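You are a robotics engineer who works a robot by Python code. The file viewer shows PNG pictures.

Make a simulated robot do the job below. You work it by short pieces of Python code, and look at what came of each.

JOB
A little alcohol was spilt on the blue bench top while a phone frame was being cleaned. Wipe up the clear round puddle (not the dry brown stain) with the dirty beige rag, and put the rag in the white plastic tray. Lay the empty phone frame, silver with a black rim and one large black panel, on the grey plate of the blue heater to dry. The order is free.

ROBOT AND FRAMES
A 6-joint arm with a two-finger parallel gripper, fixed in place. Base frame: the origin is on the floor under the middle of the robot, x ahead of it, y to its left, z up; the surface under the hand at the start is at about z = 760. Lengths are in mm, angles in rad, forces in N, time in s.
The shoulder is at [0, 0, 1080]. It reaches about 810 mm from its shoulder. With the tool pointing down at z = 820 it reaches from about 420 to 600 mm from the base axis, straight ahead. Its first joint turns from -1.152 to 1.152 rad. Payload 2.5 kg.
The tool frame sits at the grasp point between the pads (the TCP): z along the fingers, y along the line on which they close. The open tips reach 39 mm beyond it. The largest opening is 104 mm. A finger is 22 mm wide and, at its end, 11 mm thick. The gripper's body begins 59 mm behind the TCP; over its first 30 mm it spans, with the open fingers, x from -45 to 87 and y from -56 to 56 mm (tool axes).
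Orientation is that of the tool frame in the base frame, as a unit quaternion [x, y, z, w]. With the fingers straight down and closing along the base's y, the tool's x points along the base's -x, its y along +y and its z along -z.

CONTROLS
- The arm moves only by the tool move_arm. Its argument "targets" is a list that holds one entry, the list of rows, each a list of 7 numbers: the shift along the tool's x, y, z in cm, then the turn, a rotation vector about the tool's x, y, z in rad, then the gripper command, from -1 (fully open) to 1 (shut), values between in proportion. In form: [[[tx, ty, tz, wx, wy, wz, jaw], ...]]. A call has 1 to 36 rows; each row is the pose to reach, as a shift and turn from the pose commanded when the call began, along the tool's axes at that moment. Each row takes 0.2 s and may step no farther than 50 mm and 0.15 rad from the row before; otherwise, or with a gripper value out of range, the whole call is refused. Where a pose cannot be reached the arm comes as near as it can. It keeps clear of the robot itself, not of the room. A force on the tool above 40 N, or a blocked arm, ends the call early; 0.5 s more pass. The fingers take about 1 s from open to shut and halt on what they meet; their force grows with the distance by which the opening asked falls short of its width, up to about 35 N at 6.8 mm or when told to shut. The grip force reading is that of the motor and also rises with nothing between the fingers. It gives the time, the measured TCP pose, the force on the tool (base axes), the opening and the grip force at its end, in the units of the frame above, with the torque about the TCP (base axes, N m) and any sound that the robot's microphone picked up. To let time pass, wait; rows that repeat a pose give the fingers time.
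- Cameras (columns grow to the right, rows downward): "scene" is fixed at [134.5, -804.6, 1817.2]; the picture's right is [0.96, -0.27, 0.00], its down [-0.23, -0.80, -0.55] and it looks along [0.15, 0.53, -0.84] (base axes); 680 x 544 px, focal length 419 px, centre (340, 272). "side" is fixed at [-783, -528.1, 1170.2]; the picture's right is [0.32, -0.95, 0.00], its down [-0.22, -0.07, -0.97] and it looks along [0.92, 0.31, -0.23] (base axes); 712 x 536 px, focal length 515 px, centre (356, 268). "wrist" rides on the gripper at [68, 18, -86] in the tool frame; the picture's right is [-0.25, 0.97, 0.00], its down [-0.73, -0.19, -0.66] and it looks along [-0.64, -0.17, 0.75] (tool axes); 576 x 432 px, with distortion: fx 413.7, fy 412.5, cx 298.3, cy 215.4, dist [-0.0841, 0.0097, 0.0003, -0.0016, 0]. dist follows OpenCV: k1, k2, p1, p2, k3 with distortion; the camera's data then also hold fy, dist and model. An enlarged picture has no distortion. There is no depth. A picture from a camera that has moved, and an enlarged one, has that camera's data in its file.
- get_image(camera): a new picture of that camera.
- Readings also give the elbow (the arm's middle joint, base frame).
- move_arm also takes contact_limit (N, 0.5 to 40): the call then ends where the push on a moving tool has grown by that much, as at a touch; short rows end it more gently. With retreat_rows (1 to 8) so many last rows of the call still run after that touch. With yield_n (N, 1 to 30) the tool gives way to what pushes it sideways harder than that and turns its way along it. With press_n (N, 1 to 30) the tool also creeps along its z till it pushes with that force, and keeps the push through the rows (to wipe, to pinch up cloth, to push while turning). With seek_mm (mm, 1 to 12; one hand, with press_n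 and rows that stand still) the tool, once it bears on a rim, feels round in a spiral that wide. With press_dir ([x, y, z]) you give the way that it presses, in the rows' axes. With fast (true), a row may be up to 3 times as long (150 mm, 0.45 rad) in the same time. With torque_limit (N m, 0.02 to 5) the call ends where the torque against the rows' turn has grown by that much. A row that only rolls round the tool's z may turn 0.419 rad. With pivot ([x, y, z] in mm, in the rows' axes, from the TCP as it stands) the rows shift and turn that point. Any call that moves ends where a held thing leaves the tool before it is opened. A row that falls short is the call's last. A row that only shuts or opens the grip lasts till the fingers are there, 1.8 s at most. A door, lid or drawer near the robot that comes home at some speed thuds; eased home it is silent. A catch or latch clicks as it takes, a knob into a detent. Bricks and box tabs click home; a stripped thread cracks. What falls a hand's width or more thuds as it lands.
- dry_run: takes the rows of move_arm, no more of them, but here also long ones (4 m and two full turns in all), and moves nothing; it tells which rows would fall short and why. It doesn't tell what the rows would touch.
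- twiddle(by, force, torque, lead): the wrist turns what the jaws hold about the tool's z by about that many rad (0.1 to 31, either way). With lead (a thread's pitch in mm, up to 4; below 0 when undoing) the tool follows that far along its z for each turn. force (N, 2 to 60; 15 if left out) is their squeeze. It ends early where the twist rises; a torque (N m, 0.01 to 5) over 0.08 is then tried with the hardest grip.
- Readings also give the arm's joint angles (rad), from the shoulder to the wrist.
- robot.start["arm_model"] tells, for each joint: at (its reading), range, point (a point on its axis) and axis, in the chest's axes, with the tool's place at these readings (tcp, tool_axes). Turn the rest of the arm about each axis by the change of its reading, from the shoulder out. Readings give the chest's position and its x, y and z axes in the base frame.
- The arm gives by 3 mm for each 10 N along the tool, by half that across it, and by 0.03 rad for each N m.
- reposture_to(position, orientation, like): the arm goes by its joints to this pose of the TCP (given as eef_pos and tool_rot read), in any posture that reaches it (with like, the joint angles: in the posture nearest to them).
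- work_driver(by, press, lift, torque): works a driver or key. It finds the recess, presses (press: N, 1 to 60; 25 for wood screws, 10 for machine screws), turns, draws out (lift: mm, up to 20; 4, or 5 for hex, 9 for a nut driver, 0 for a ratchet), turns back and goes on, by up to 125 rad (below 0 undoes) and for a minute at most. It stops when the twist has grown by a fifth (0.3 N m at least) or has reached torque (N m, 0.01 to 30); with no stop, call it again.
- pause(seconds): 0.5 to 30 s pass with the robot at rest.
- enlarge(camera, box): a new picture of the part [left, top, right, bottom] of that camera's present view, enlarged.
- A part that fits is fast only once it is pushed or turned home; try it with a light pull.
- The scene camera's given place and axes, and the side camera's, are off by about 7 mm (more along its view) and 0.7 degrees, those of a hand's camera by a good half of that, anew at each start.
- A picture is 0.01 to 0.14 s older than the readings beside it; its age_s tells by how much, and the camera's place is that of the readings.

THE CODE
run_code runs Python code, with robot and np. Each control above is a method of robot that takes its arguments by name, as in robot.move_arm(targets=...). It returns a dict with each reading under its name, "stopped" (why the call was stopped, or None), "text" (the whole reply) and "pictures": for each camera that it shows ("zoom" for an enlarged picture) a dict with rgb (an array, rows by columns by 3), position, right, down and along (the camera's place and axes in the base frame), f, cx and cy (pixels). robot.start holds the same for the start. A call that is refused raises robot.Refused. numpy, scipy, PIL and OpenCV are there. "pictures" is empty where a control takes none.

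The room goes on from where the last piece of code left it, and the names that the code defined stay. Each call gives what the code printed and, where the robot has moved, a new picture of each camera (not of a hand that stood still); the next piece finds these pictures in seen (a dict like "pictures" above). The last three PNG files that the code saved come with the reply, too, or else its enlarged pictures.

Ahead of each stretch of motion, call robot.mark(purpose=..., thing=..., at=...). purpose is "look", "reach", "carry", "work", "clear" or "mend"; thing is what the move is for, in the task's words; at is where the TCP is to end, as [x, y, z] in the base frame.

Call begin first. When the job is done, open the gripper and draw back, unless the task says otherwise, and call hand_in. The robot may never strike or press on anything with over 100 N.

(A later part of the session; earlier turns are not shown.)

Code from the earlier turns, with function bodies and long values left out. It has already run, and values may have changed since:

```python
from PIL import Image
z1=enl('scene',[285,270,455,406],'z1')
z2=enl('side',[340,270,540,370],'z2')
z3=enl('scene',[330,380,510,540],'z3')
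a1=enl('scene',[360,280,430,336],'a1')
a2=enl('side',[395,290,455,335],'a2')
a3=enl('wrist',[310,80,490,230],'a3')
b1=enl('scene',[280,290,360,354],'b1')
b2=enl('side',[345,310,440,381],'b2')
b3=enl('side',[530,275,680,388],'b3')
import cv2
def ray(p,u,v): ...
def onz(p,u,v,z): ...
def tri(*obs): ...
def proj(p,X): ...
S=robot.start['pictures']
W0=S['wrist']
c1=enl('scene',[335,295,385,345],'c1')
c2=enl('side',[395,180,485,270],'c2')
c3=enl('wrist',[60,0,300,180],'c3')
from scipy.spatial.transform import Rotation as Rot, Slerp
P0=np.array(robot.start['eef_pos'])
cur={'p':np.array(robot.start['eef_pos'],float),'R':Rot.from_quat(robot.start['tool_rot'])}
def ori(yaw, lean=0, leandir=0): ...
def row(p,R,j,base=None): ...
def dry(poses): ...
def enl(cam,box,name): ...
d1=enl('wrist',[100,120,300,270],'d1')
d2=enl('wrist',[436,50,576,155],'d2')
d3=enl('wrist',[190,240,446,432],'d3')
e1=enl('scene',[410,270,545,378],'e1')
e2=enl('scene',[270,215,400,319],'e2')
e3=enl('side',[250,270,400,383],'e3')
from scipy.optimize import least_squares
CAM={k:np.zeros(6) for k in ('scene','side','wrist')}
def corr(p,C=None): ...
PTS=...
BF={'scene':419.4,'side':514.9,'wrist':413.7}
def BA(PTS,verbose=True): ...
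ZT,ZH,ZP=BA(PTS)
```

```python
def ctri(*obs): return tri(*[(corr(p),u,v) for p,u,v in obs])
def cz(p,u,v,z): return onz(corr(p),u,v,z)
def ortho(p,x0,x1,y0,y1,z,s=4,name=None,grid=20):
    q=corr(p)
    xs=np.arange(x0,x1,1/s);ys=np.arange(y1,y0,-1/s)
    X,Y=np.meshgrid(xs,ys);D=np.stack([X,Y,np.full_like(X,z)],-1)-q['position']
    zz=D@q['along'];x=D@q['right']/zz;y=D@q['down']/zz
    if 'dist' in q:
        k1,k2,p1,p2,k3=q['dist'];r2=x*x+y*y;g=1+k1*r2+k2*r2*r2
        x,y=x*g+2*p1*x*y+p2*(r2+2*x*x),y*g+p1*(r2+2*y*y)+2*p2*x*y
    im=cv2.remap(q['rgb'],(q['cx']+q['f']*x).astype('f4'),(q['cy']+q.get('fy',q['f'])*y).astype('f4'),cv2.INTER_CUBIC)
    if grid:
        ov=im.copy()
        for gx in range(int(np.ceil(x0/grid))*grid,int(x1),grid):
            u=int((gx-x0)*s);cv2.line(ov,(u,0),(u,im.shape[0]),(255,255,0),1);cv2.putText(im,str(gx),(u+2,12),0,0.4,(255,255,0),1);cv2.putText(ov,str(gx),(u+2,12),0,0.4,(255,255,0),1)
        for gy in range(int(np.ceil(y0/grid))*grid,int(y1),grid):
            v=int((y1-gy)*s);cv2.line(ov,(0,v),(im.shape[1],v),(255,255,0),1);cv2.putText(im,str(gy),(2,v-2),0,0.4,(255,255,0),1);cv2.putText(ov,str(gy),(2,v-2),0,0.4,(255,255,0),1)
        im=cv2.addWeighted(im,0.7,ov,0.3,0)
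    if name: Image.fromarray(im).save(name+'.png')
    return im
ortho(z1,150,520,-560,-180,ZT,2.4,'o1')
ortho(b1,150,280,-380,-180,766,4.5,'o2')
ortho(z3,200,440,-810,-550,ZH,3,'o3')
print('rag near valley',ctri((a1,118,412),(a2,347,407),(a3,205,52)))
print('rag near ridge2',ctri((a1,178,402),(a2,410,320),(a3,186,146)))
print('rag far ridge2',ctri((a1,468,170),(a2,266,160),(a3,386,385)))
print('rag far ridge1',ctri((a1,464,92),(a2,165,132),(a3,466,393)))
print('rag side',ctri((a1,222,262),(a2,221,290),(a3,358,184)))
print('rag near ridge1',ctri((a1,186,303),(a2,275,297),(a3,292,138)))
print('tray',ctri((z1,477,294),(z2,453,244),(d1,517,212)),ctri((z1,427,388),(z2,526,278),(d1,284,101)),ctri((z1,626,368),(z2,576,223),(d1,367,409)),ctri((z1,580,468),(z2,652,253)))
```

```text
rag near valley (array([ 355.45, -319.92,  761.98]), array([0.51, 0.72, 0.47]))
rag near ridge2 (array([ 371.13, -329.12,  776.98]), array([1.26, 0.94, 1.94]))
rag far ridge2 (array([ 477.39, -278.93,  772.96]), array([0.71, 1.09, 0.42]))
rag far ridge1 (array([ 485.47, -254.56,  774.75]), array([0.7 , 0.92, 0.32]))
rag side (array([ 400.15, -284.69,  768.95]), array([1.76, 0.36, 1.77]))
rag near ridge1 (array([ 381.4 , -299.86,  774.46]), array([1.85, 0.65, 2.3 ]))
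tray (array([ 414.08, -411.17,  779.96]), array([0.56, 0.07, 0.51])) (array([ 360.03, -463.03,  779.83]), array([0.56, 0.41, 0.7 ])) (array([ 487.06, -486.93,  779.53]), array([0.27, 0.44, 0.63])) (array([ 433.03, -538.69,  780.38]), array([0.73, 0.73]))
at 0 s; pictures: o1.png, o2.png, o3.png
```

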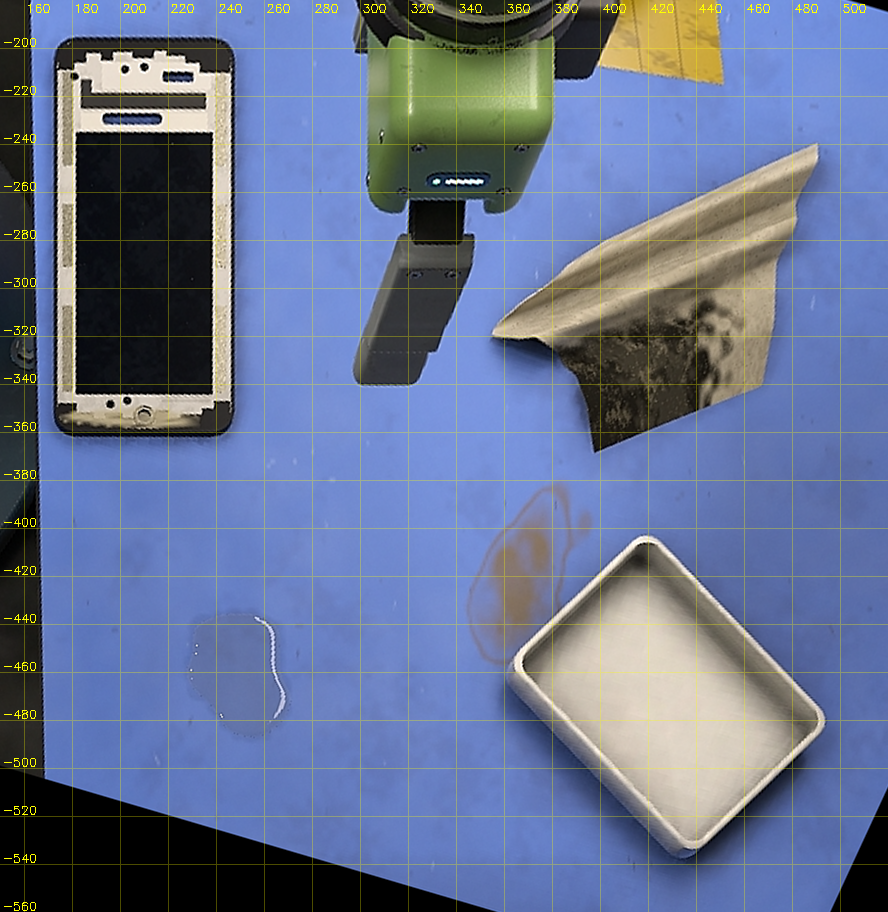

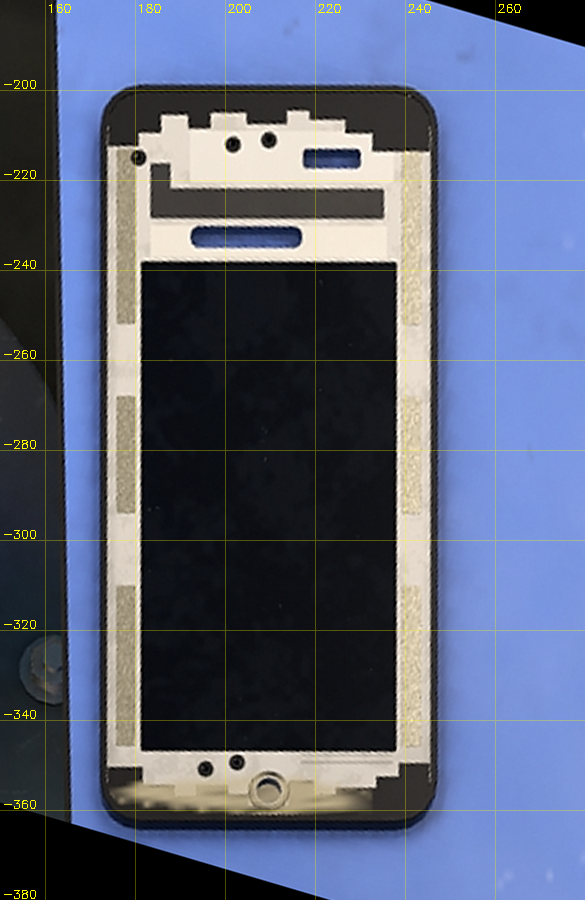

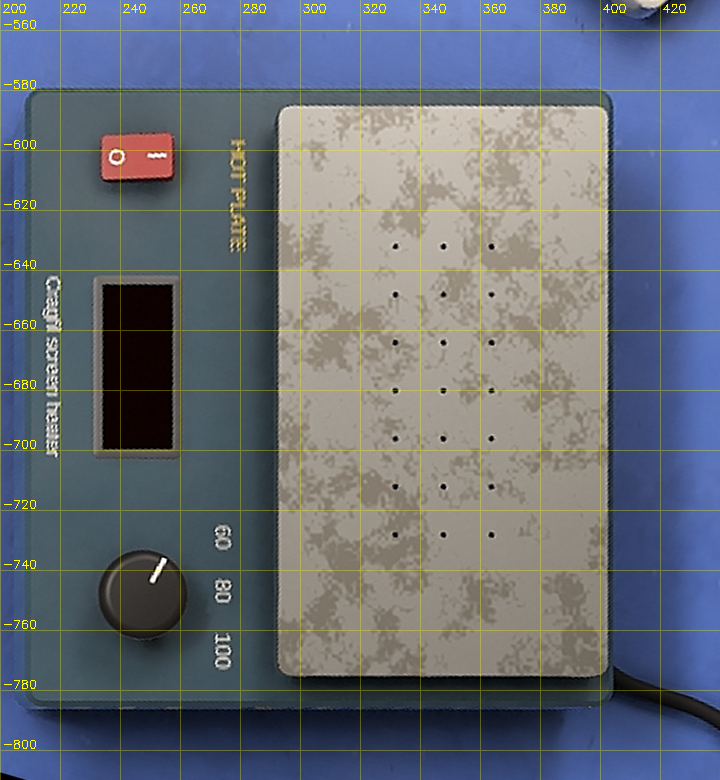

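```python
AM=robot.start['arm_model'];CH=np.array(robot.start['chest position'])
AX=np.array(AM['axis']);PT=np.array(AM['point']);Q0=np.array(AM['at']);RG=np.array(AM['range'])
ACT=[0,1,3,4,5,6]
def fk(q,allp=False):
    R=Rot.identity();t=np.zeros(3);ps=[]
    for i in ACT:
        ps.append(R.apply(PT[i])+t+CH)
        r=Rot.from_rotvec(AX[i]/np.linalg.norm(AX[i])*(q[i]-Q0[i]))
        t=t+R.apply(PT[i]-r.apply(PT[i]));R=R*r
    out=R.apply(AM['tcp'])+t+CH,R*Rot.from_matrix(np.array(AM['tool_axes']).T)
    return (*out,np.array(ps)) if allp else out
def ik(p,R,q0):
    def f(x):
        q=np.zeros(7);q[ACT]=x;pp,RR=fk(q)
        return np.r_[pp-p,200*(RR*R.inv()).as_rotvec()]
    s=least_squares(f,np.clip(np.array(q0)[ACT],RG[ACT,0]+1e-4,RG[ACT,1]-1e-4),bounds=(RG[ACT,0],RG[ACT,1]))
    q=np.zeros(7);q[ACT]=s.x
    return q,np.linalg.norm(s.fun)
def tcp_from_tip(tip,R,off=(0,0,39)): return np.array(tip,float)-R.apply(off)
def follow(poses,q,n=8,start=None):
    p0,R0=start or fk(q)
    for p,R in poses:
        sl=Slerp([0,1],Rot.concatenate([R0,R]));worst=0
        for s in np.linspace(0,1,n+1)[1:]:
            q,e=ik(p0+(np.array(p)-p0)*s,sl(s),q);worst=max(worst,e)
        print(np.array(p),q,'err %.1f worst %.1f'%(e,worst))
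        p0,R0=np.array(p,float),R
    return q
q=follow([([420,-310,800],ori(25)),([248,-461,805],ori(25))],Q0)
for L in (10,15,20,25):
    R=ori(-46,L,-46);print(L)
    q2=follow([(tcp_from_tip([423,-475,830],R),R),(tcp_from_tip([423,-475,770],R),R)],q)
for L in (45,50,55,60):
  for off in (20,35,50):
    R=ori(-90,L,-90);print('lean',L,'off',off)
    q3=follow([(tcp_from_tip([210,-280+off,762],R,(-11,0,39)),R),(tcp_from_tip([348,-675+off,860],R,(-11,0,39)),R),(tcp_from_tip([348,-675+off,836],R,(-11,0,39)),R)],q2,5)
print(ori(-90,50,-90).as_matrix())
```

```text
[ 420 -310  800] [ 0.64  1.17  0.    1.2  -0.24  0.9  -1.31] err 0.0 worst 0.0
[ 248 -461  805] [ 1.08  1.16  0.    1.2  -0.24  0.91 -1.75] err 0.0 worst 0.0
10
[ 418.3  -470.13  868.41] [ 0.85  1.34  0.    0.54 -0.35  1.29 -0.4 ] err 0.0 worst 0.0
[ 418.3  -470.13  808.41] [ 0.85  1.47  0.    0.46 -0.33  1.21 -0.38] err 0.0 worst 0.0
15
[ 415.99 -467.74  867.67] [ 0.85  1.22  0.    0.82 -0.24  0.98 -0.31] err 0.0 worst 0.0
[ 415.99 -467.74  807.67] [ 0.85  1.34  0.    0.78 -0.22  0.88 -0.29] err 0.0 worst 0.0
20
[ 413.73 -465.4   866.65] [ 0.85  1.15  0.    1.02 -0.16  0.73 -0.26] err 0.0 worst 0.0
[ 413.73 -465.4   806.65] [ 0.85  1.27  0.    0.97 -0.13  0.64 -0.23] err 0.0 worst 0.0
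25
[ 411.55 -463.14  865.35] [ 0.85  1.1   0.    1.17 -0.08  0.51 -0.22] err 0.0 worst 0.0
[ 411.55 -463.14  805.35] [ 0.85  1.23  0.    1.12 -0.05  0.41 -0.2 ] err 0.0 worst 0.0
lean 45 off 20
[ 210.   -224.64  781.8 ] [ 0.34  1.1   0.    2.3  -2.22  1.    3.  ] err 34.8 worst 34.8
[ 348.   -619.64  879.8 ] [ 0.94  1.38  0.    0.61 -0.99  0.73  0.99] err 0.0 worst 4.2
[ 348.   -619.64  855.8 ] [ 0.94  1.44  0.    0.57 -1.    0.71  1.01] err 0.0 worst 0.0
lean 45 off 35
[ 210.   -209.64  781.8 ] [ 0.28  1.1   0.    2.3  -2.14  0.98  3.  ] err 37.7 worst 37.7
[ 348.   -604.64  879.8 ] [ 0.92  1.31  0.    0.77 -1.07  0.67  1.14] err 0.0 worst 7.7
[ 348.   -604.64  855.8 ] [ 0.92  1.37  0.    0.74 -1.1   0.65  1.18] err 0.0 worst 0.0
lean 45 off 50
[ 210.   -194.64  781.8 ] [ 0.21  1.1   0.    2.3  -2.07  0.96  3.  ] err 40.2 worst 40.2
[ 348.   -589.64  879.8 ] [ 0.9   1.26  0.    0.9  -1.16  0.63  1.27] err 0.0 worst 11.2
[ 348.   -589.64  855.8 ] [ 0.9   1.31  0.    0.87 -1.2   0.62  1.32] err 0.0 worst 0.0
lean 50 off 20
[ 210.   -223.05  778.64] [ 0.28  1.17  0.    2.27 -2.2   1.11  3.  ] err 36.7 worst 36.7
[ 348.   -618.05  876.64] [ 0.92  1.36  0.    0.74 -1.24  0.64  1.3 ] err 0.0 worst 5.2
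[ 348.   -618.05  852.64] [ 0.92  1.42  0.    0.7  -1.27  0.63  1.33] err 0.0 worst 0.0
lean 50 off 35
[ 210.   -208.05  778.64] [ 0.22  1.17  0.    2.27 -2.12  1.08  3.  ] err 39.5 worst 39.5
[ 348.   -603.05  876.64] [ 0.91  1.3   0.    0.87 -1.35  0.62  1.44] err 0.0 worst 9.0
[ 348.   -603.05  852.64] [ 0.91  1.36  0.    0.84 -1.38  0.61  1.49] err 0.0 worst 0.0
lean 50 off 50
[ 210.   -193.05  778.64] [ 0.15  1.17  0.    2.26 -2.04  1.06  3.  ] err 41.7 worst 41.7
[ 348.   -588.05  876.64] [ 0.89  1.26  0.    0.98 -1.44  0.61  1.57] err 0.0 worst 12.8
[ 348.   -588.05  852.64] [ 0.89  1.31  0.    0.95 -1.48  0.6   1.62] err 0.0 worst 0.0
lean 55 off 20
[ 210.   -221.74  775.36] [ 0.23  1.24  0.    2.23 -2.19  1.22  3.  ] err 37.5 worst 37.5
[ 348.   -616.74  873.36] [ 0.91  1.35  0.    0.82 -1.53  0.63  1.59] err 0.0 worst 5.0
[ 348.   -616.74  849.36] [ 0.91  1.41  0.    0.78 -1.55  0.62  1.63] err 0.0 worst 0.0
lean 55 off 35
[ 210.   -206.74  775.36] [ 0.16  1.24  0.    2.23 -2.1   1.19  3.  ] err 40.1 worst 40.1
[ 348.   -601.74  873.36] [ 0.89  1.3   0.    0.94 -1.63  0.63  1.73] err 0.0 worst 9.3
[ 348.   -601.74  849.36] [ 0.89  1.36  0.    0.9  -1.66  0.63  1.76] err 0.0 worst 0.0
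lean 55 off 50
[ 210.   -191.74  775.36] [ 0.1   1.3   0.    2.38  1.52 -1.3   0.97] err 0.0 worst 0.0
[ 348.   -586.74  873.36] [ 0.87  1.26  0.    1.04  1.75 -0.64 -0.98] err 0.0 worst 0.0
[ 348.   -586.74  849.36] [ 0.87  1.32  0.    1.    1.72 -0.64 -0.93] err 0.0 worst 0.0
lean 60 off 20
[ 210.   -220.73  771.97] [ 0.19  1.36  0.    2.32  1.55 -1.44  0.98] err 0.0 worst 0.0
[ 348.   -615.73  869.97] [ 0.9   1.36  0.    0.88  1.69 -0.66 -0.96] err 0.0 worst 0.0
[ 348.   -615.73  845.97] [ 0.9   1.43  0.    0.83  1.67 -0.66 -0.93] err 0.0 worst 0.0
lean 60 off 35
[ 210.   -205.73  771.97] [ 0.12  1.36  0.    2.33  1.59 -1.41  0.99] err 0.0 worst 0.0
[ 348.   -600.73  869.97] [ 0.88  1.32  0.    0.98  1.61 -0.69 -0.84] err 0.0 worst 0.0
[ 348.   -600.73  845.97] [ 0.88  1.38  0.    0.94  1.59 -0.69 -0.81] err 0.0 worst 0.0
lean 60 off 50
[ 210.   -190.73  771.97] [ 0.05  1.36  0.    2.33  1.63 -1.36  1.  ] err 0.0 worst 0.0
[ 348.   -585.73  869.97] [ 0.86  1.28  0.    1.07  1.56 -0.71 -0.74] err 0.0 worst 0.0
[ 348.   -585.73  845.97] [ 0.86  1.34  0.    1.03  1.53 -0.72 -0.71] err 0.0 worst 0.0
[[-0.    1.    0.  ]
 [ 0.64  0.   -0.77]
 [-0.77 -0.   -0.64]]
at 0 s; pictures: none, as the robot has not moved
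```

```python
for L in (35,40,45):
  for off in (10,20,30):
    R=ori(90,L,-90);print('lean',L,'off',off)
    T=lambda x,y,z:(tcp_from_tip([x,y,z],R,(-11,0,39)),R)
    poses=[T(210,-280+off,830),T(210,-280+off,761),T(230,-340+off,870),T(348,-678+off,870),T(348,-678+off,836)]
    q3=follow(poses,Q0,6)
    print(dry(poses))
```

```text
lean 35 off 10
[ 210.   -256.64  868.26] [ 0.58  0.72  0.    2.48 -2.4   0.74 -0.12] err 0.0 worst 0.0
[ 210.   -256.64  799.26] [ 0.58  0.99  0.    2.4  -2.62  0.9   0.06] err 0.0 worst 0.0
[ 230.   -316.64  908.26] [ 0.71  0.61  0.    2.29 -2.07  0.56 -0.55] err 0.0 worst 0.0
[ 348.   -654.64  908.26] [ 1.    1.5   0.    0.18 -0.67  1.02 -2.7 ] err 26.8 worst 26.8
[ 348.   -654.64  874.26] [ 1.    1.56  0.    0.18 -0.66  0.96 -2.65] err 27.9 worst 27.9
would fall short: row 4, 5 (row 4: the arm is stretched; short by 36.0 mm and 0.0 rad; no clear posture reaches the last pose from here)
lean 35 off 20
[ 210.   -246.64  868.26] [ 0.54  0.71  0.    2.5  -2.39  0.75 -0.1 ] err 0.0 worst 0.0
[ 210.   -246.64  799.26] [ 0.54  0.99  0.    2.42 -2.61  0.91  0.09] err 0.0 worst 0.0
[ 230.   -306.64  908.26] [ 0.68  0.6   0.    2.31 -2.08  0.57 -0.52] err 0.0 worst 0.0
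[ 348.   -644.64  908.26] [ 0.99  1.5   0.    0.18 -0.68  1.05 -2.7 ] err 20.5 worst 20.5
[ 348.   -644.64  874.26] [ 0.99  1.55  0.    0.18 -0.68  0.99 -2.65] err 21.4 worst 21.4
would fall short: row 4, 5 (row 4: the arm is stretched; short by 28.0 mm and 0.0 rad; no clear posture reaches the last pose from here)
lean 35 off 30
[ 210.   -236.64  868.26] [ 0.51  0.71  0.    2.52 -2.38  0.76 -0.07] err 0.0 worst 0.0
[ 210.   -236.64  799.26] [ 0.51  0.99  0.    2.44 -2.6   0.92  0.12] err 0.0 worst 0.0
[ 230.   -296.64  908.26] [ 0.66  0.59  0.    2.34 -2.08  0.59 -0.5 ] err 0.0 worst 0.0
[ 348.   -634.64  908.26] [ 0.98  1.5   0.    0.18 -0.69  1.08 -2.7 ] err 14.2 worst 14.2
[ 348.   -634.64  874.26] [ 0.98  1.55  0.    0.18 -0.69  1.02 -2.65] err 15.1 worst 15.1
would fall short: row 4, 5 (row 4: the arm is stretched; short by 19.0 mm and 0.0 rad; no clear posture reaches the last pose from here; it does with the tool turned by [-0.367, -0.297, 0.209] rad about the base axes)
lean 40 off 10
[ 210.   -253.36  866.95] [ 0.52  0.77  0.    2.5  -2.44  0.89 -0.08] err 0.0 worst 0.0
[ 210.   -253.36  797.95] [ 0.52  1.04  0.    2.41 -2.61  1.04  0.07] err 0.0 worst 0.0
[ 230.   -313.36  906.95] [ 0.66  0.64  0.    2.33 -2.22  0.7  -0.42] err 0.0 worst 0.0
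[ 348.   -651.36  906.95] [ 0.98  1.52  0.    0.18 -0.74  0.98 -2.61] err 16.1 worst 16.1
[ 348.   -651.36  872.95] [ 0.98  1.57  0.    0.18 -0.74  0.92 -2.56] err 17.6 worst 17.6
would fall short: row 4, 5 (row 4: the arm is stretched; short by 22.0 mm and 0.0 rad; no clear posture reaches the last pose from here)
lean 40 off 20
[ 210.   -243.36  866.95] [ 0.48  0.77  0.    2.52 -2.43  0.9  -0.05] err 0.0 worst 0.0
[ 210.   -243.36  797.95] [ 0.48  1.04  0.    2.43 -2.6   1.04  0.1 ] err 0.0 worst 0.0
[ 230.   -303.36  906.95] [ 0.63  0.63  0.    2.36 -2.22  0.72 -0.4 ] err 0.0 worst 0.0
[ 348.   -641.36  906.95] [ 0.97  1.51  0.    0.18 -0.75  1.01 -2.61] err 9.8 worst 9.8
[ 348.   -641.36  872.95] [ 0.97  1.57  0.    0.18 -0.76  0.95 -2.56] err 11.2 worst 11.2
would fall short: row 4, 5 (row 4: the arm is stretched; short by 13.0 mm and 0.0 rad; no clear posture reaches the last pose from here; it does with the tool turned by [-0.367, -0.279, 0.244] rad about the base axes)
lean 40 off 30
[ 210.   -233.36  866.95] [ 0.44  0.77  0.    2.54 -2.41  0.91 -0.03] err 0.0 worst 0.0
[ 210.   -233.36  797.95] [ 0.44  1.05  0.    2.45 -2.58  1.05  0.13] err 0.0 worst 0.0
[ 230.   -293.36  906.95] [ 0.61  0.63  0.    2.38 -2.21  0.73 -0.38] err 0.0 worst 0.0
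[ 348.   -631.36  906.95] [ 0.96  1.51  0.    0.18 -0.77  1.05 -2.61] err 3.5 worst 3.5
[ 348.   -631.36  872.95] [ 0.96  1.57  0.    0.18 -0.77  0.98 -2.56] err 4.8 worst 4.8
would fall short: row 4, 5 (row 4: the arm is stretched; short by 4.0 mm and 0.0 rad; no clear posture reaches the last pose from here; it does with the tool turned by [-0.367, -0.279, 0.244] rad about the base axes)
lean 45 off 10
[ 210.   -250.2   865.36] [ 0.46  0.82  0.    2.52 -2.46  1.04 -0.04] err 0.0 worst 0.0
[ 210.   -250.2   796.36] [ 0.46  1.1   0.    2.42 -2.6   1.16  0.08] err 0.0 worst 0.0
[ 230.   -310.2   905.36] [ 0.62  0.68  0.    2.37 -2.32  0.85 -0.34] err 0.0 worst 0.0
[ 348.   -648.2   905.36] [ 0.97  1.53  0.    0.18 -0.83  0.94 -2.51] err 6.1 worst 6.1
[ 348.   -648.2   871.36] [ 0.97  1.59  0.    0.18 -0.84  0.88 -2.45] err 8.1 worst 8.1
would fall short: row 4, 5 (row 4: the arm is stretched; short by 8.0 mm and 0.0 rad; no clear posture reaches the last pose from here)
lean 45 off 20
[ 210.   -240.2   865.36] [ 0.42  0.83  0.    2.53 -2.44  1.04 -0.02] err 0.0 worst 0.0
[ 210.   -240.2   796.36] [ 0.42  1.1   0.    2.43 -2.58  1.17  0.11] err 0.0 worst 0.0
[ 230.   -300.2   905.36] [ 0.59  0.67  0.    2.39 -2.31  0.87 -0.33] err 0.0 worst 0.0
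[ 348.   -638.2   905.36] [ 0.95  1.51  0.    0.24 -0.85  0.94 -2.48] err 0.0 worst 0.0
[ 348.   -638.2   871.36] [ 0.95  1.59  0.    0.18 -0.86  0.91 -2.45] err 1.7 worst 1.7
every row is in reach
lean 45 off 30
[ 210.   -230.2   865.36] [ 0.38  0.83  0.    2.55 -2.42  1.04  0.  ] err 0.0 worst 0.0
[ 210.   -230.2   796.36] [ 0.38  1.11  0.    2.44 -2.56  1.16  0.14] err 0.0 worst 0.0
[ 230.   -290.2   905.36] [ 0.56  0.67  0.    2.41 -2.3   0.88 -0.31] err 0.0 worst 0.0
[ 348.   -628.2   905.36] [ 0.94  1.38  0.    0.52 -0.92  0.8  -2.29] err 0.0 worst 0.0
[ 348.   -628.2   871.36] [ 0.94  1.46  0.    0.47 -0.93  0.78 -2.26] err 0.0 worst 0.0
every row is in reach
at 0 s; pictures: scene, wrist, side
```

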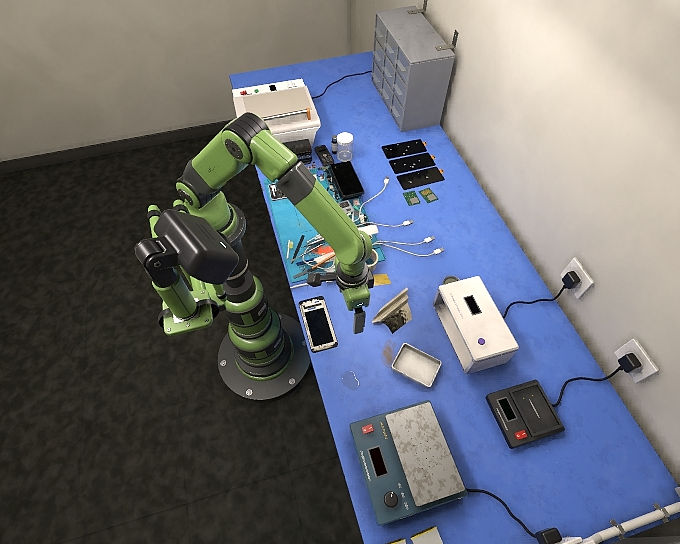

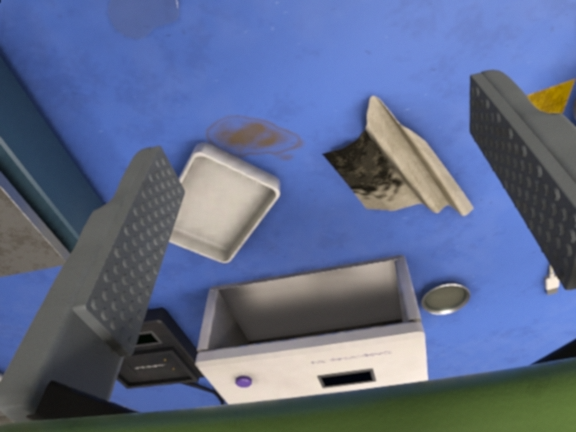

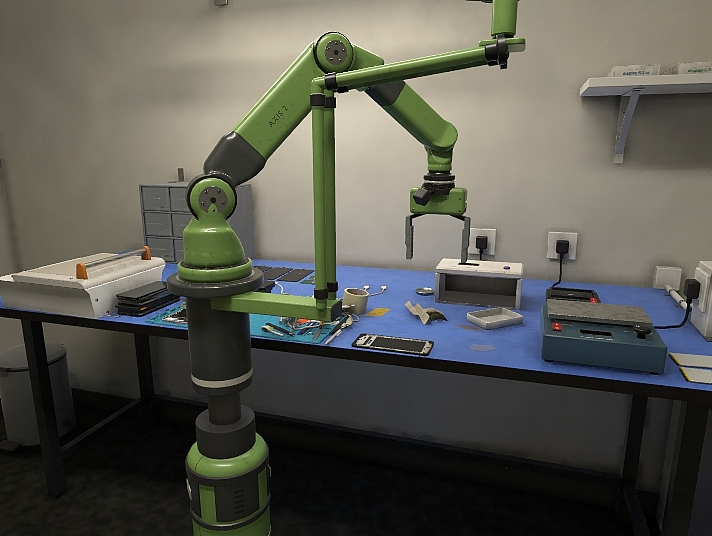

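```python
from scipy.interpolate import CubicSpline, PchipInterpolator
cur['j']=-1.0
J=lambda w:float(np.clip(1-w/52,-1,1))
def path(wps,step=32,astep=0.10,nmin=3):
    """wps: list of (p,R,j); smooth eased path from the commanded pose"""
    P=np.array([cur['p']]+[w[0] for w in wps],float);Rs=Rot.concatenate([cur['R']]+[w[1] for w in wps]);Js=[cur['j']]+[w[2] for w in wps]
    c=[max(np.linalg.norm(P[i+1]-P[i])/step,(Rs[i].inv()*Rs[i+1]).magnitude()/astep,1e-3) for i in range(len(wps))]
    u=np.r_[0,np.cumsum(c)];sp=PchipInterpolator(u,P);sl=Slerp(u,Rs)
    n=max(nmin,int(np.ceil(u[-1]))+2)
    v=np.minimum(1,np.minimum(np.arange(1,n+1),np.arange(n,0,-1))/2.6);s=np.clip(np.cumsum(v)/v.sum()*u[-1],0,u[-1])
    return [(sp(x),sl(x),float(np.interp(x,u,Js))) for x in s]
def show(r):
    print('stopped',r['stopped'],'| t',r['time'],'pos',r['eef_pos'],'F',r['contact_force'],'M',r['moment'],'w',r['grip_width'],'gf',r['finger_force'],'q',r['joint angles'])
def run(poses,**kw):
    global last
    r=robot.move_arm(targets=[[row(*x) for x in poses]],**kw);last=r
    if r['stopped'] or 'press_n' in kw:
        cur['p']=np.array(r['eef_pos'],float);cur['R']=Rot.from_quat(r['tool_rot']);print(r['text'])
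    else:
        cur['p']=np.array(poses[-1][0],float);cur['R']=poses[-1][1];show(r)
        print('err',np.array(r['eef_pos'])-cur['p'],np.degrees((Rot.from_quat(r['tool_rot'])*cur['R'].inv()).as_rotvec()))
    cur['j']=poses[-1][2]
    return r
RAG=np.array([429.5,-305.0]);Rr=ori(25)
robot.mark(purpose='reach',thing='dirty beige rag',at=[*RAG,801])
ps=path([([*RAG,858],Rr,J(50))]);print(len(ps))
r=run(ps)
f1=enl('side',[375,240,475,335],'f1')
```

```text
9
stopped None | t 2.3 pos [429.1, -305.3, 859.1] F [-0.5, -0.3, 1.2] M [-0.01, -0.03, 0.02] w 50.0 gf 0.1 q [0.616, 1.058, 0.0, 1.203, -0.281, 1.031, -1.328]
err [-0.4 -0.3  1.1] [-0.27  0.17  0.07]
at 2 s; pictures: scene, wrist, side, f1.png
```

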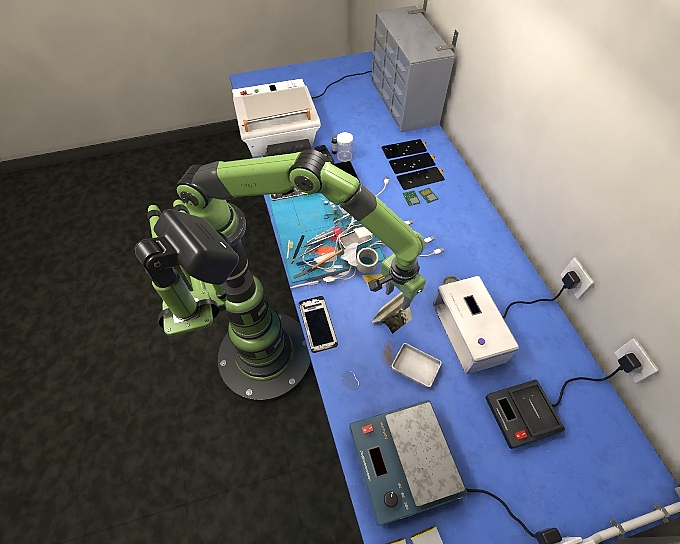

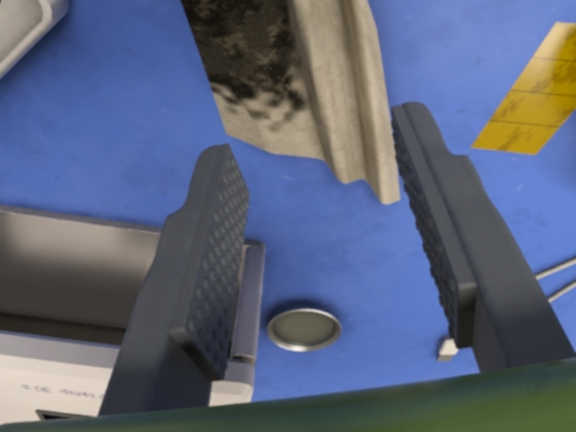

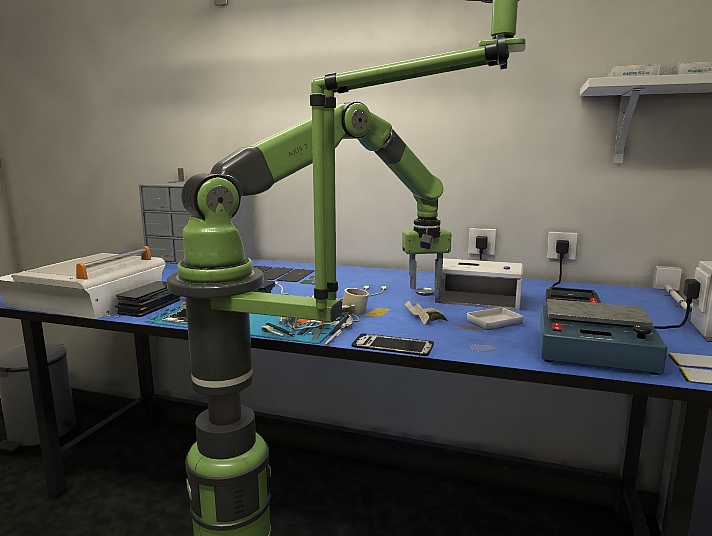

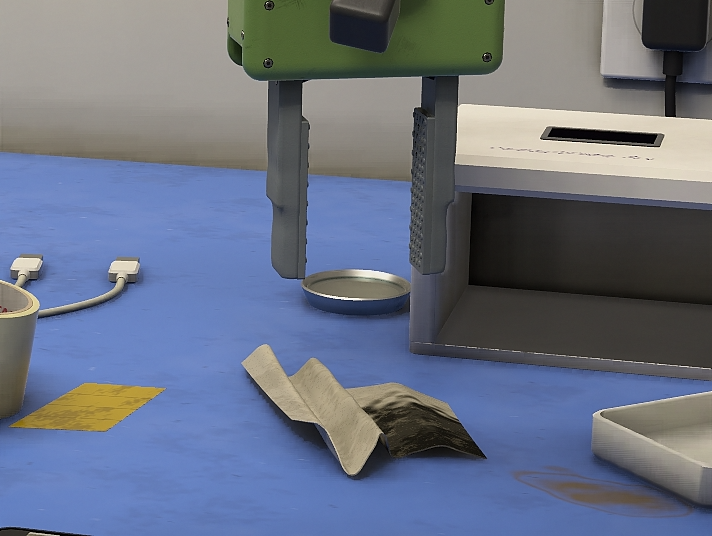

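```python
def tool(r,v): return np.array(r['eef_pos'])+Rot.from_quat(r['tool_rot']).apply(v)
W1=dict(seen['wrist'],cam='wrist');r1=last
for v in ([10.4,25.5,39],[10.4,-25.5,39],[-10.4,25.5,39],[-10.4,-25.5,39]):
    print(v,proj(corr(f1),tool(last,v)),proj(corr(W1),tool(last,v)))
for X in ([467.29,-341.13,761.44],[489.85,-241.94,763.63],[451.01,-215.02,760.46],[448.27,-176.91,760.4]): print(proj(corr(W1),X))
im=ortho(a1,340,510,-385,-225,768,4.5)
for sy in (-1,1):
    pts=np.array([tool(last,[x,sy*y,39])[:2] for x,y in((-11,25),(11,25),(11,36),(-11,36))])
    cv2.polylines(im,[np.c_[(pts[:,0]-340)*4.5,(-225-pts[:,1])*4.5].astype(np.int32)],True,(255,0,0),2)
Image.fromarray(im).save('o1.png')
```

```text
[10.4, 25.5, 39] [304.39 300.64] [382.38  94.85]
[10.4, -25.5, 39] [419.73 296.1 ] [231.84 129.  ]
[-10.4, 25.5, 39] [293.34 287.77] [389.48 148.54]
[-10.4, -25.5, 39] [406.92 283.36] [251.17 177.23]
[223.91 132.81]
[397.46 199.44]
[469.72 146.69]
[535.56 155.01]
at 2 s; pictures: o1.png
```

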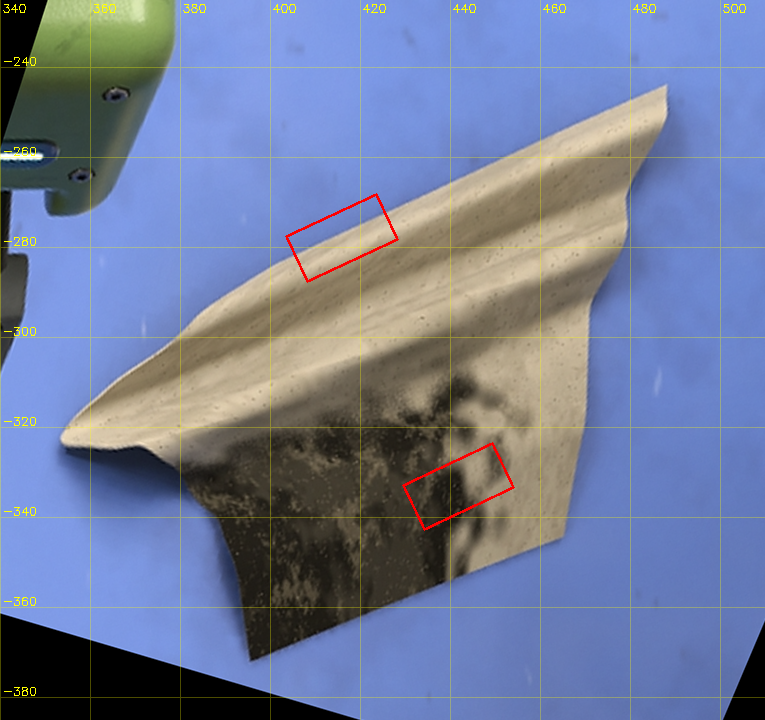

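```python
g1=enl('wrist',[180,80,440,275],'g1')
g2=enl('side',[400,255,460,300],'g2')
```

```text
at 2 s; pictures: g1.png, g2.png
```

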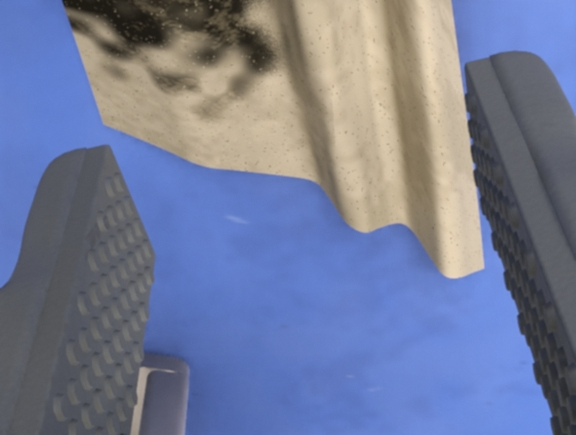

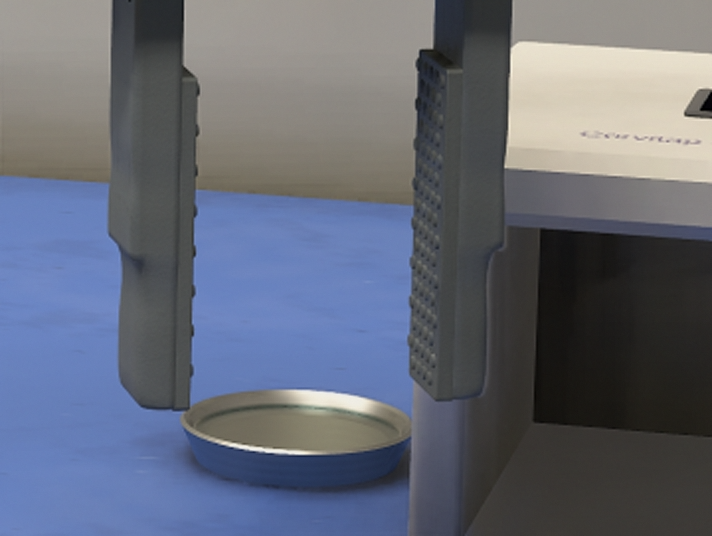

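```python
def intool(r,X): return Rot.from_quat(r['tool_rot']).inv().apply(np.array(X)-r['eef_pos'])
def addobs(name,*o):
    for n,k,ob in PTS:
        if n==name: ob+=list(o)
addobs('ragc2',(g1,103,124));addobs('ragf',(g1,484,268));addobs('sp1',(g1,237,220));addobs('tape1',(W1,471.5,147));addobs('tape2',(W1,536,154.5))
ZT,ZH,ZP=BA(PTS,False)
for o in [((g1,465,63),(g2,189,410)),((g1,109,144),(g2,436,401)),((g1,155,254),(g2,410,373))]:
    X,e=ctri(*o);print(intool(last,X),e)
```

```text
scene [-2.12  1.64  1.43] [ 0.18 -0.28  0.47]
side [1.64 1.61 1.12] [-0.12 -0.08  0.2 ]
wrist [-6.17 -2.43 -0.67] [ 0.1   0.58 -0.38]
planes [760.28 834.53 764.56] [1.16 1.26 0.96]
[10.99 26.63 29.26] [0.09 0.09]
[ 10.75 -25.31  29.39] [0.12 0.12]
[-10.07 -25.26  29.01] [0.05 0.05]
at 2 s; pictures: none, as the robot has not moved
```

```python
tipz=lambda w:39-(104-w)*0.182
robot.mark(purpose='reach',thing='dirty beige rag',at=[*RAG,791])
r=run(path([([*RAG,802],Rr,J(50))],step=25))
r=run([([*RAG,z],Rr,J(50)) for z in (799,796.5,794.5,793,791.5,790.2,789,788)],contact_limit=4)
f1=enl('side',[385,270,465,330],'f1')
```

```text
stopped None | t 3.8 pos [428.8, -304.7, 801.5] F [0.9, -0.9, -0.2] M [0.01, 0.0, 0.03] w 50.0 gf 0.0 q [0.616, 1.18, 0.0, 1.173, -0.248, 0.922, -1.292]
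err [-0.7  0.3 -0.5] [-0.14  0.09 -0.04]
time: 5.9
eef_pos: [429.9, -304.2, 790.2]
tool_rot: [-0.216, 0.976, -0.001, -0.001]
contact_force: [0.4, -0.3, 0.4]
moment: [-0.01, -0.01, -0.03]
grip_width: 50.0
finger_force: 0.0
joint angles: [0.614, 1.206, 0.0, 1.157, -0.246, 0.908, -1.286]
elbow: [259.5, -183.0, 1173.0]
joints allow a turn about the tool's z of: [4.189, -1.745]
chest position: [0.0, 0.0, 1079.0]
chest axes: [[1.0, 0.0, 0.0], [0.0, 1.0, 0.0], [0.0, 0.0, 1.0]]
stopped in row 8: the force on the tool changed by as much as was asked; the commanded pose now lies on the row's line, as far along as the tool got
at 6 s; pictures: scene, wrist, side, f1.png
```

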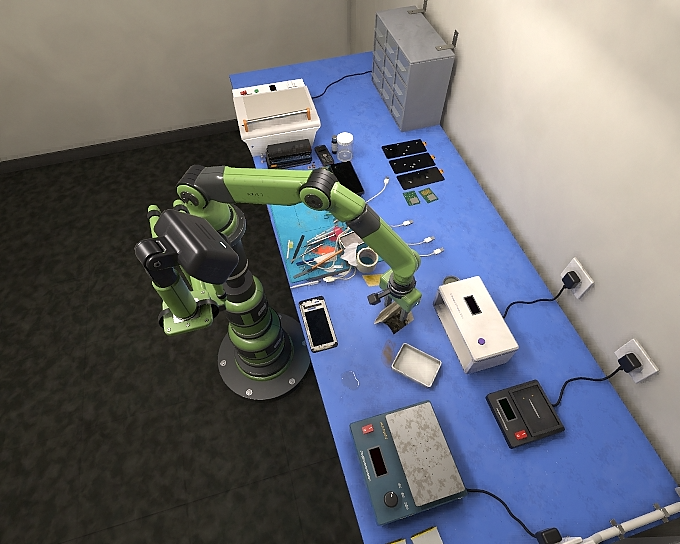

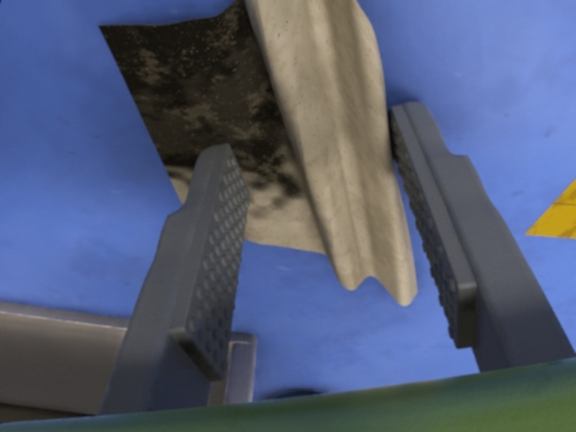

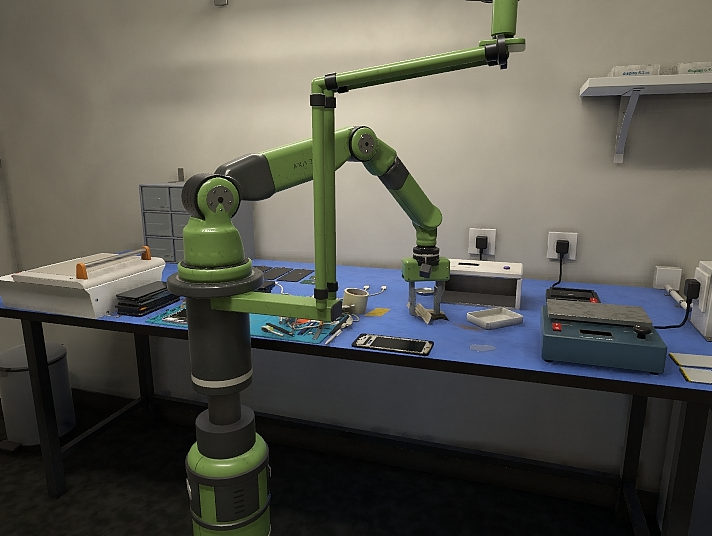

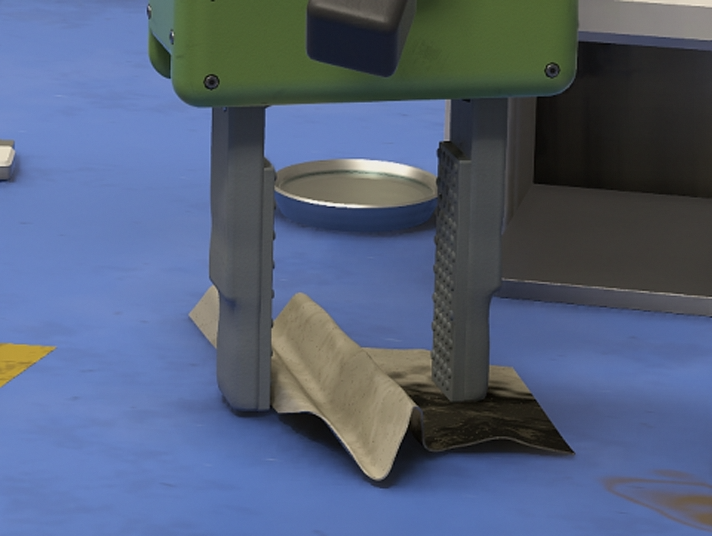

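```python
cur['p']=np.array([*RAG,790.2]);cur['R']=Rr
robot.mark(purpose='reach',thing='dirty beige rag',at=[*RAG,785])
r=run([([*RAG,z],Rr,J(w)) for z,w in ((790,40),(788.8,30),(787.4,20),(786,10),(785,0),(785,0),(785,0))])
f1=enl('side',[385,270,465,330],'f1')
f2=enl('scene',[355,275,435,339],'f2')
```

```text
stopped None | t 12.3 pos [429.3, -304.0, 784.4] F [-0.4, 0.3, -0.1] M [-0.03, -0.01, -0.06] w 4.0 gf 11.0 q [0.614, 1.216, 0.0, 1.155, -0.243, 0.897, -1.283]
err [-0.2  1.  -0.6] [-0.14  0.09 -0.04]
at 12 s; pictures: scene, wrist, side, f1.png, f2.png
```

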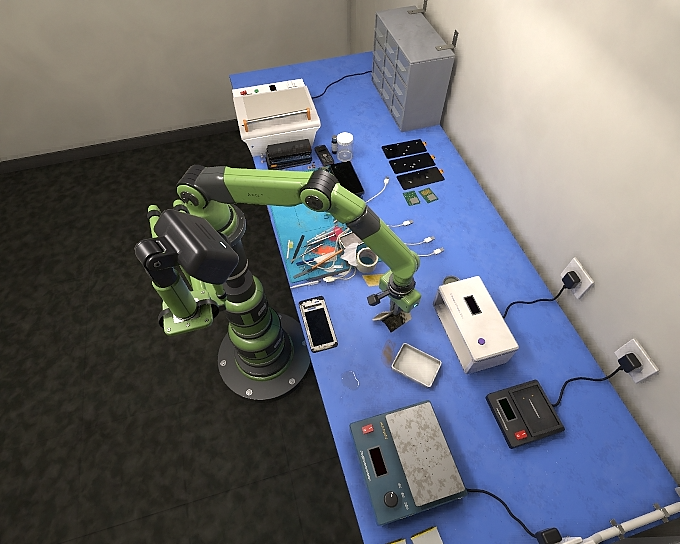

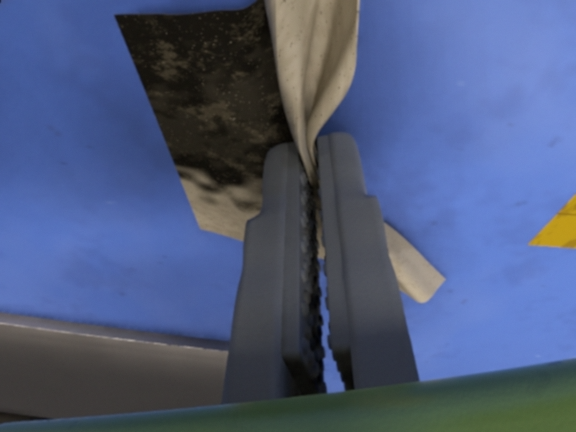

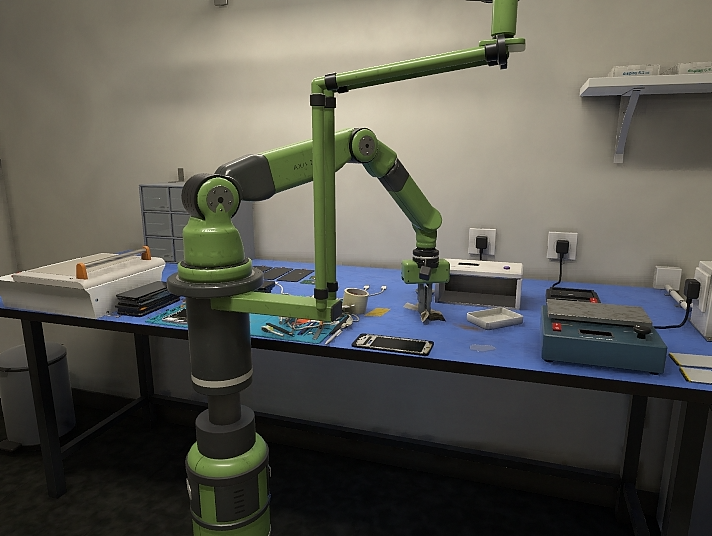

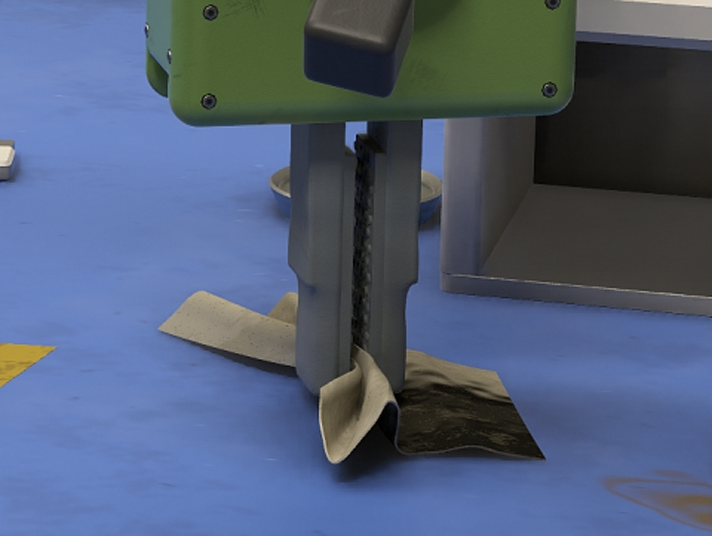

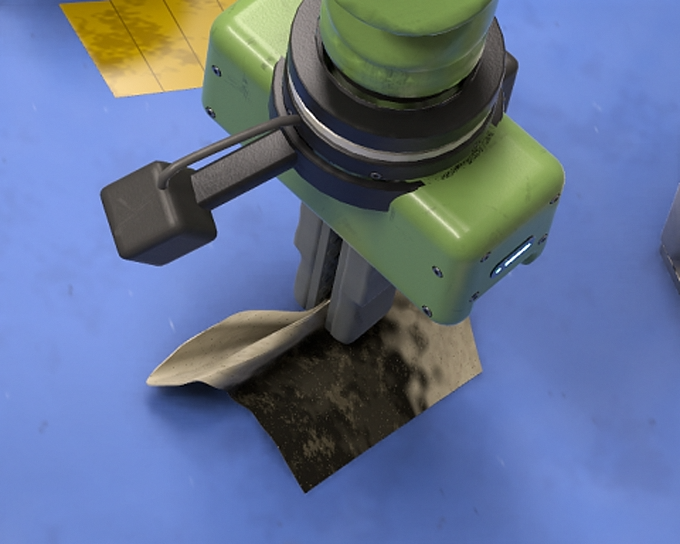

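```python
Rw=ori(10)
robot.mark(purpose='carry',thing='dirty beige rag',at=[250,-497,815])
ps=path([([421,-313,835],ori(24),1),([320,-405,850],ori(16),1),([250,-497,815],Rw,1)],step=30);print(len(ps))
print(robot.dry_run(targets=[[row(*x) for x in ps]+[row([240,-497,782],Rw,1),row([234,-480,782],Rw,1)]])['text'])
```

```text
13
would fall short: row 14, 15 (row 14: joint 1 at its end (1 is at the shoulder); short by 12.0 mm and 0.0 rad; no clear posture reaches the last pose from here; it does with the tool turned by [-0.262, -0.052, 0.0] rad about the base axes)
at 12 s; pictures: scene, wrist, side
```

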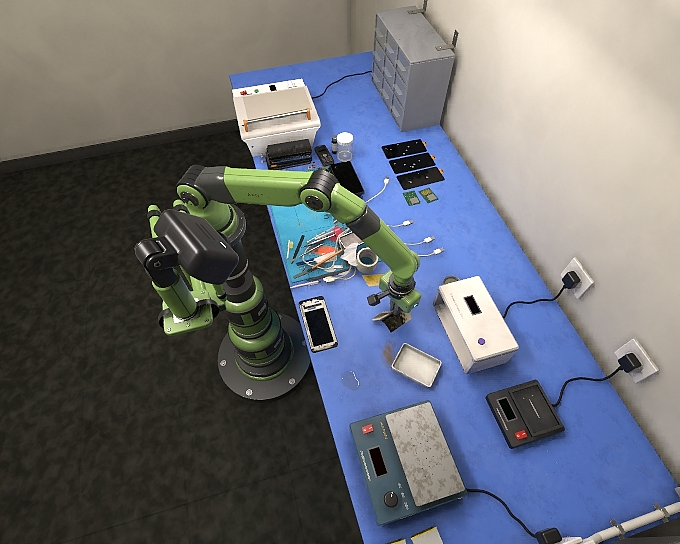

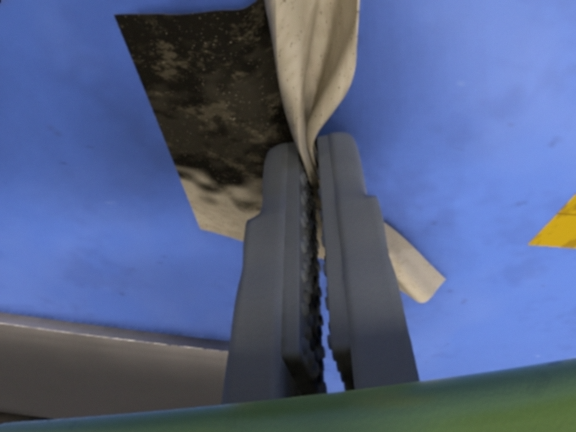

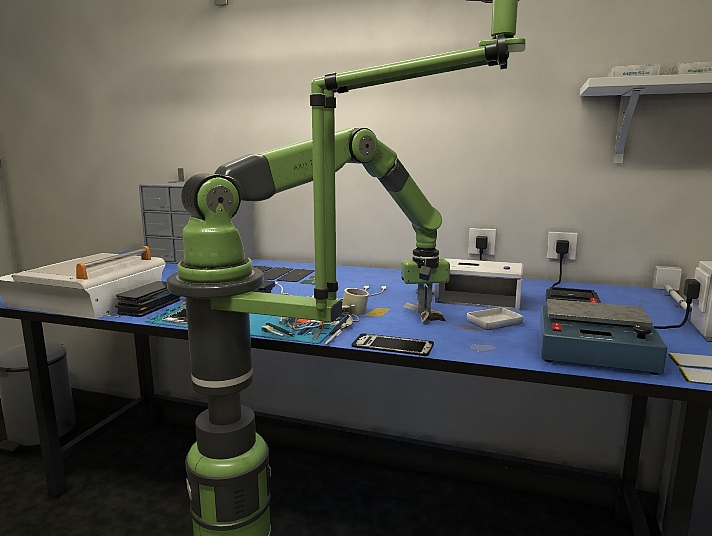

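```python
Rw=ori(10,6,190)
ps=path([([421,-313,835],ori(24),1),([320,-405,850],ori(16,3,196),1),([254,-497,815],Rw,1)],step=30)
t=robot.dry_run(targets=[[row(*x) for x in ps]+[row([240,-497,782],Rw,1),row([234,-480,782],Rw,1),row([270,-495,782],Rw,1)]])['text'];print(t)
if t.startswith('every'):
    robot.mark(purpose='carry',thing='dirty beige rag',at=[254,-497,815])
    r=run(ps)
    f1=enl('side',[440,290,550,373],'f1')
    f2=enl('scene',[300,330,410,418],'f2')
```

```text
every row is in reach
stopped None | t 15.5 pos [252.8, -496.4, 814.9] F [0.5, -0.2, -1.0] M [0.01, 0.01, 0.0] w 3.8 gf 10.9 q [1.061, 1.279, 0.0, 0.878, -0.447, 1.196, -1.499]
err [-1.2  0.6 -0.1] [-0.28 -0.04 -0.11]
at 15 s; pictures: scene, wrist, side, f1.png, f2.png
```

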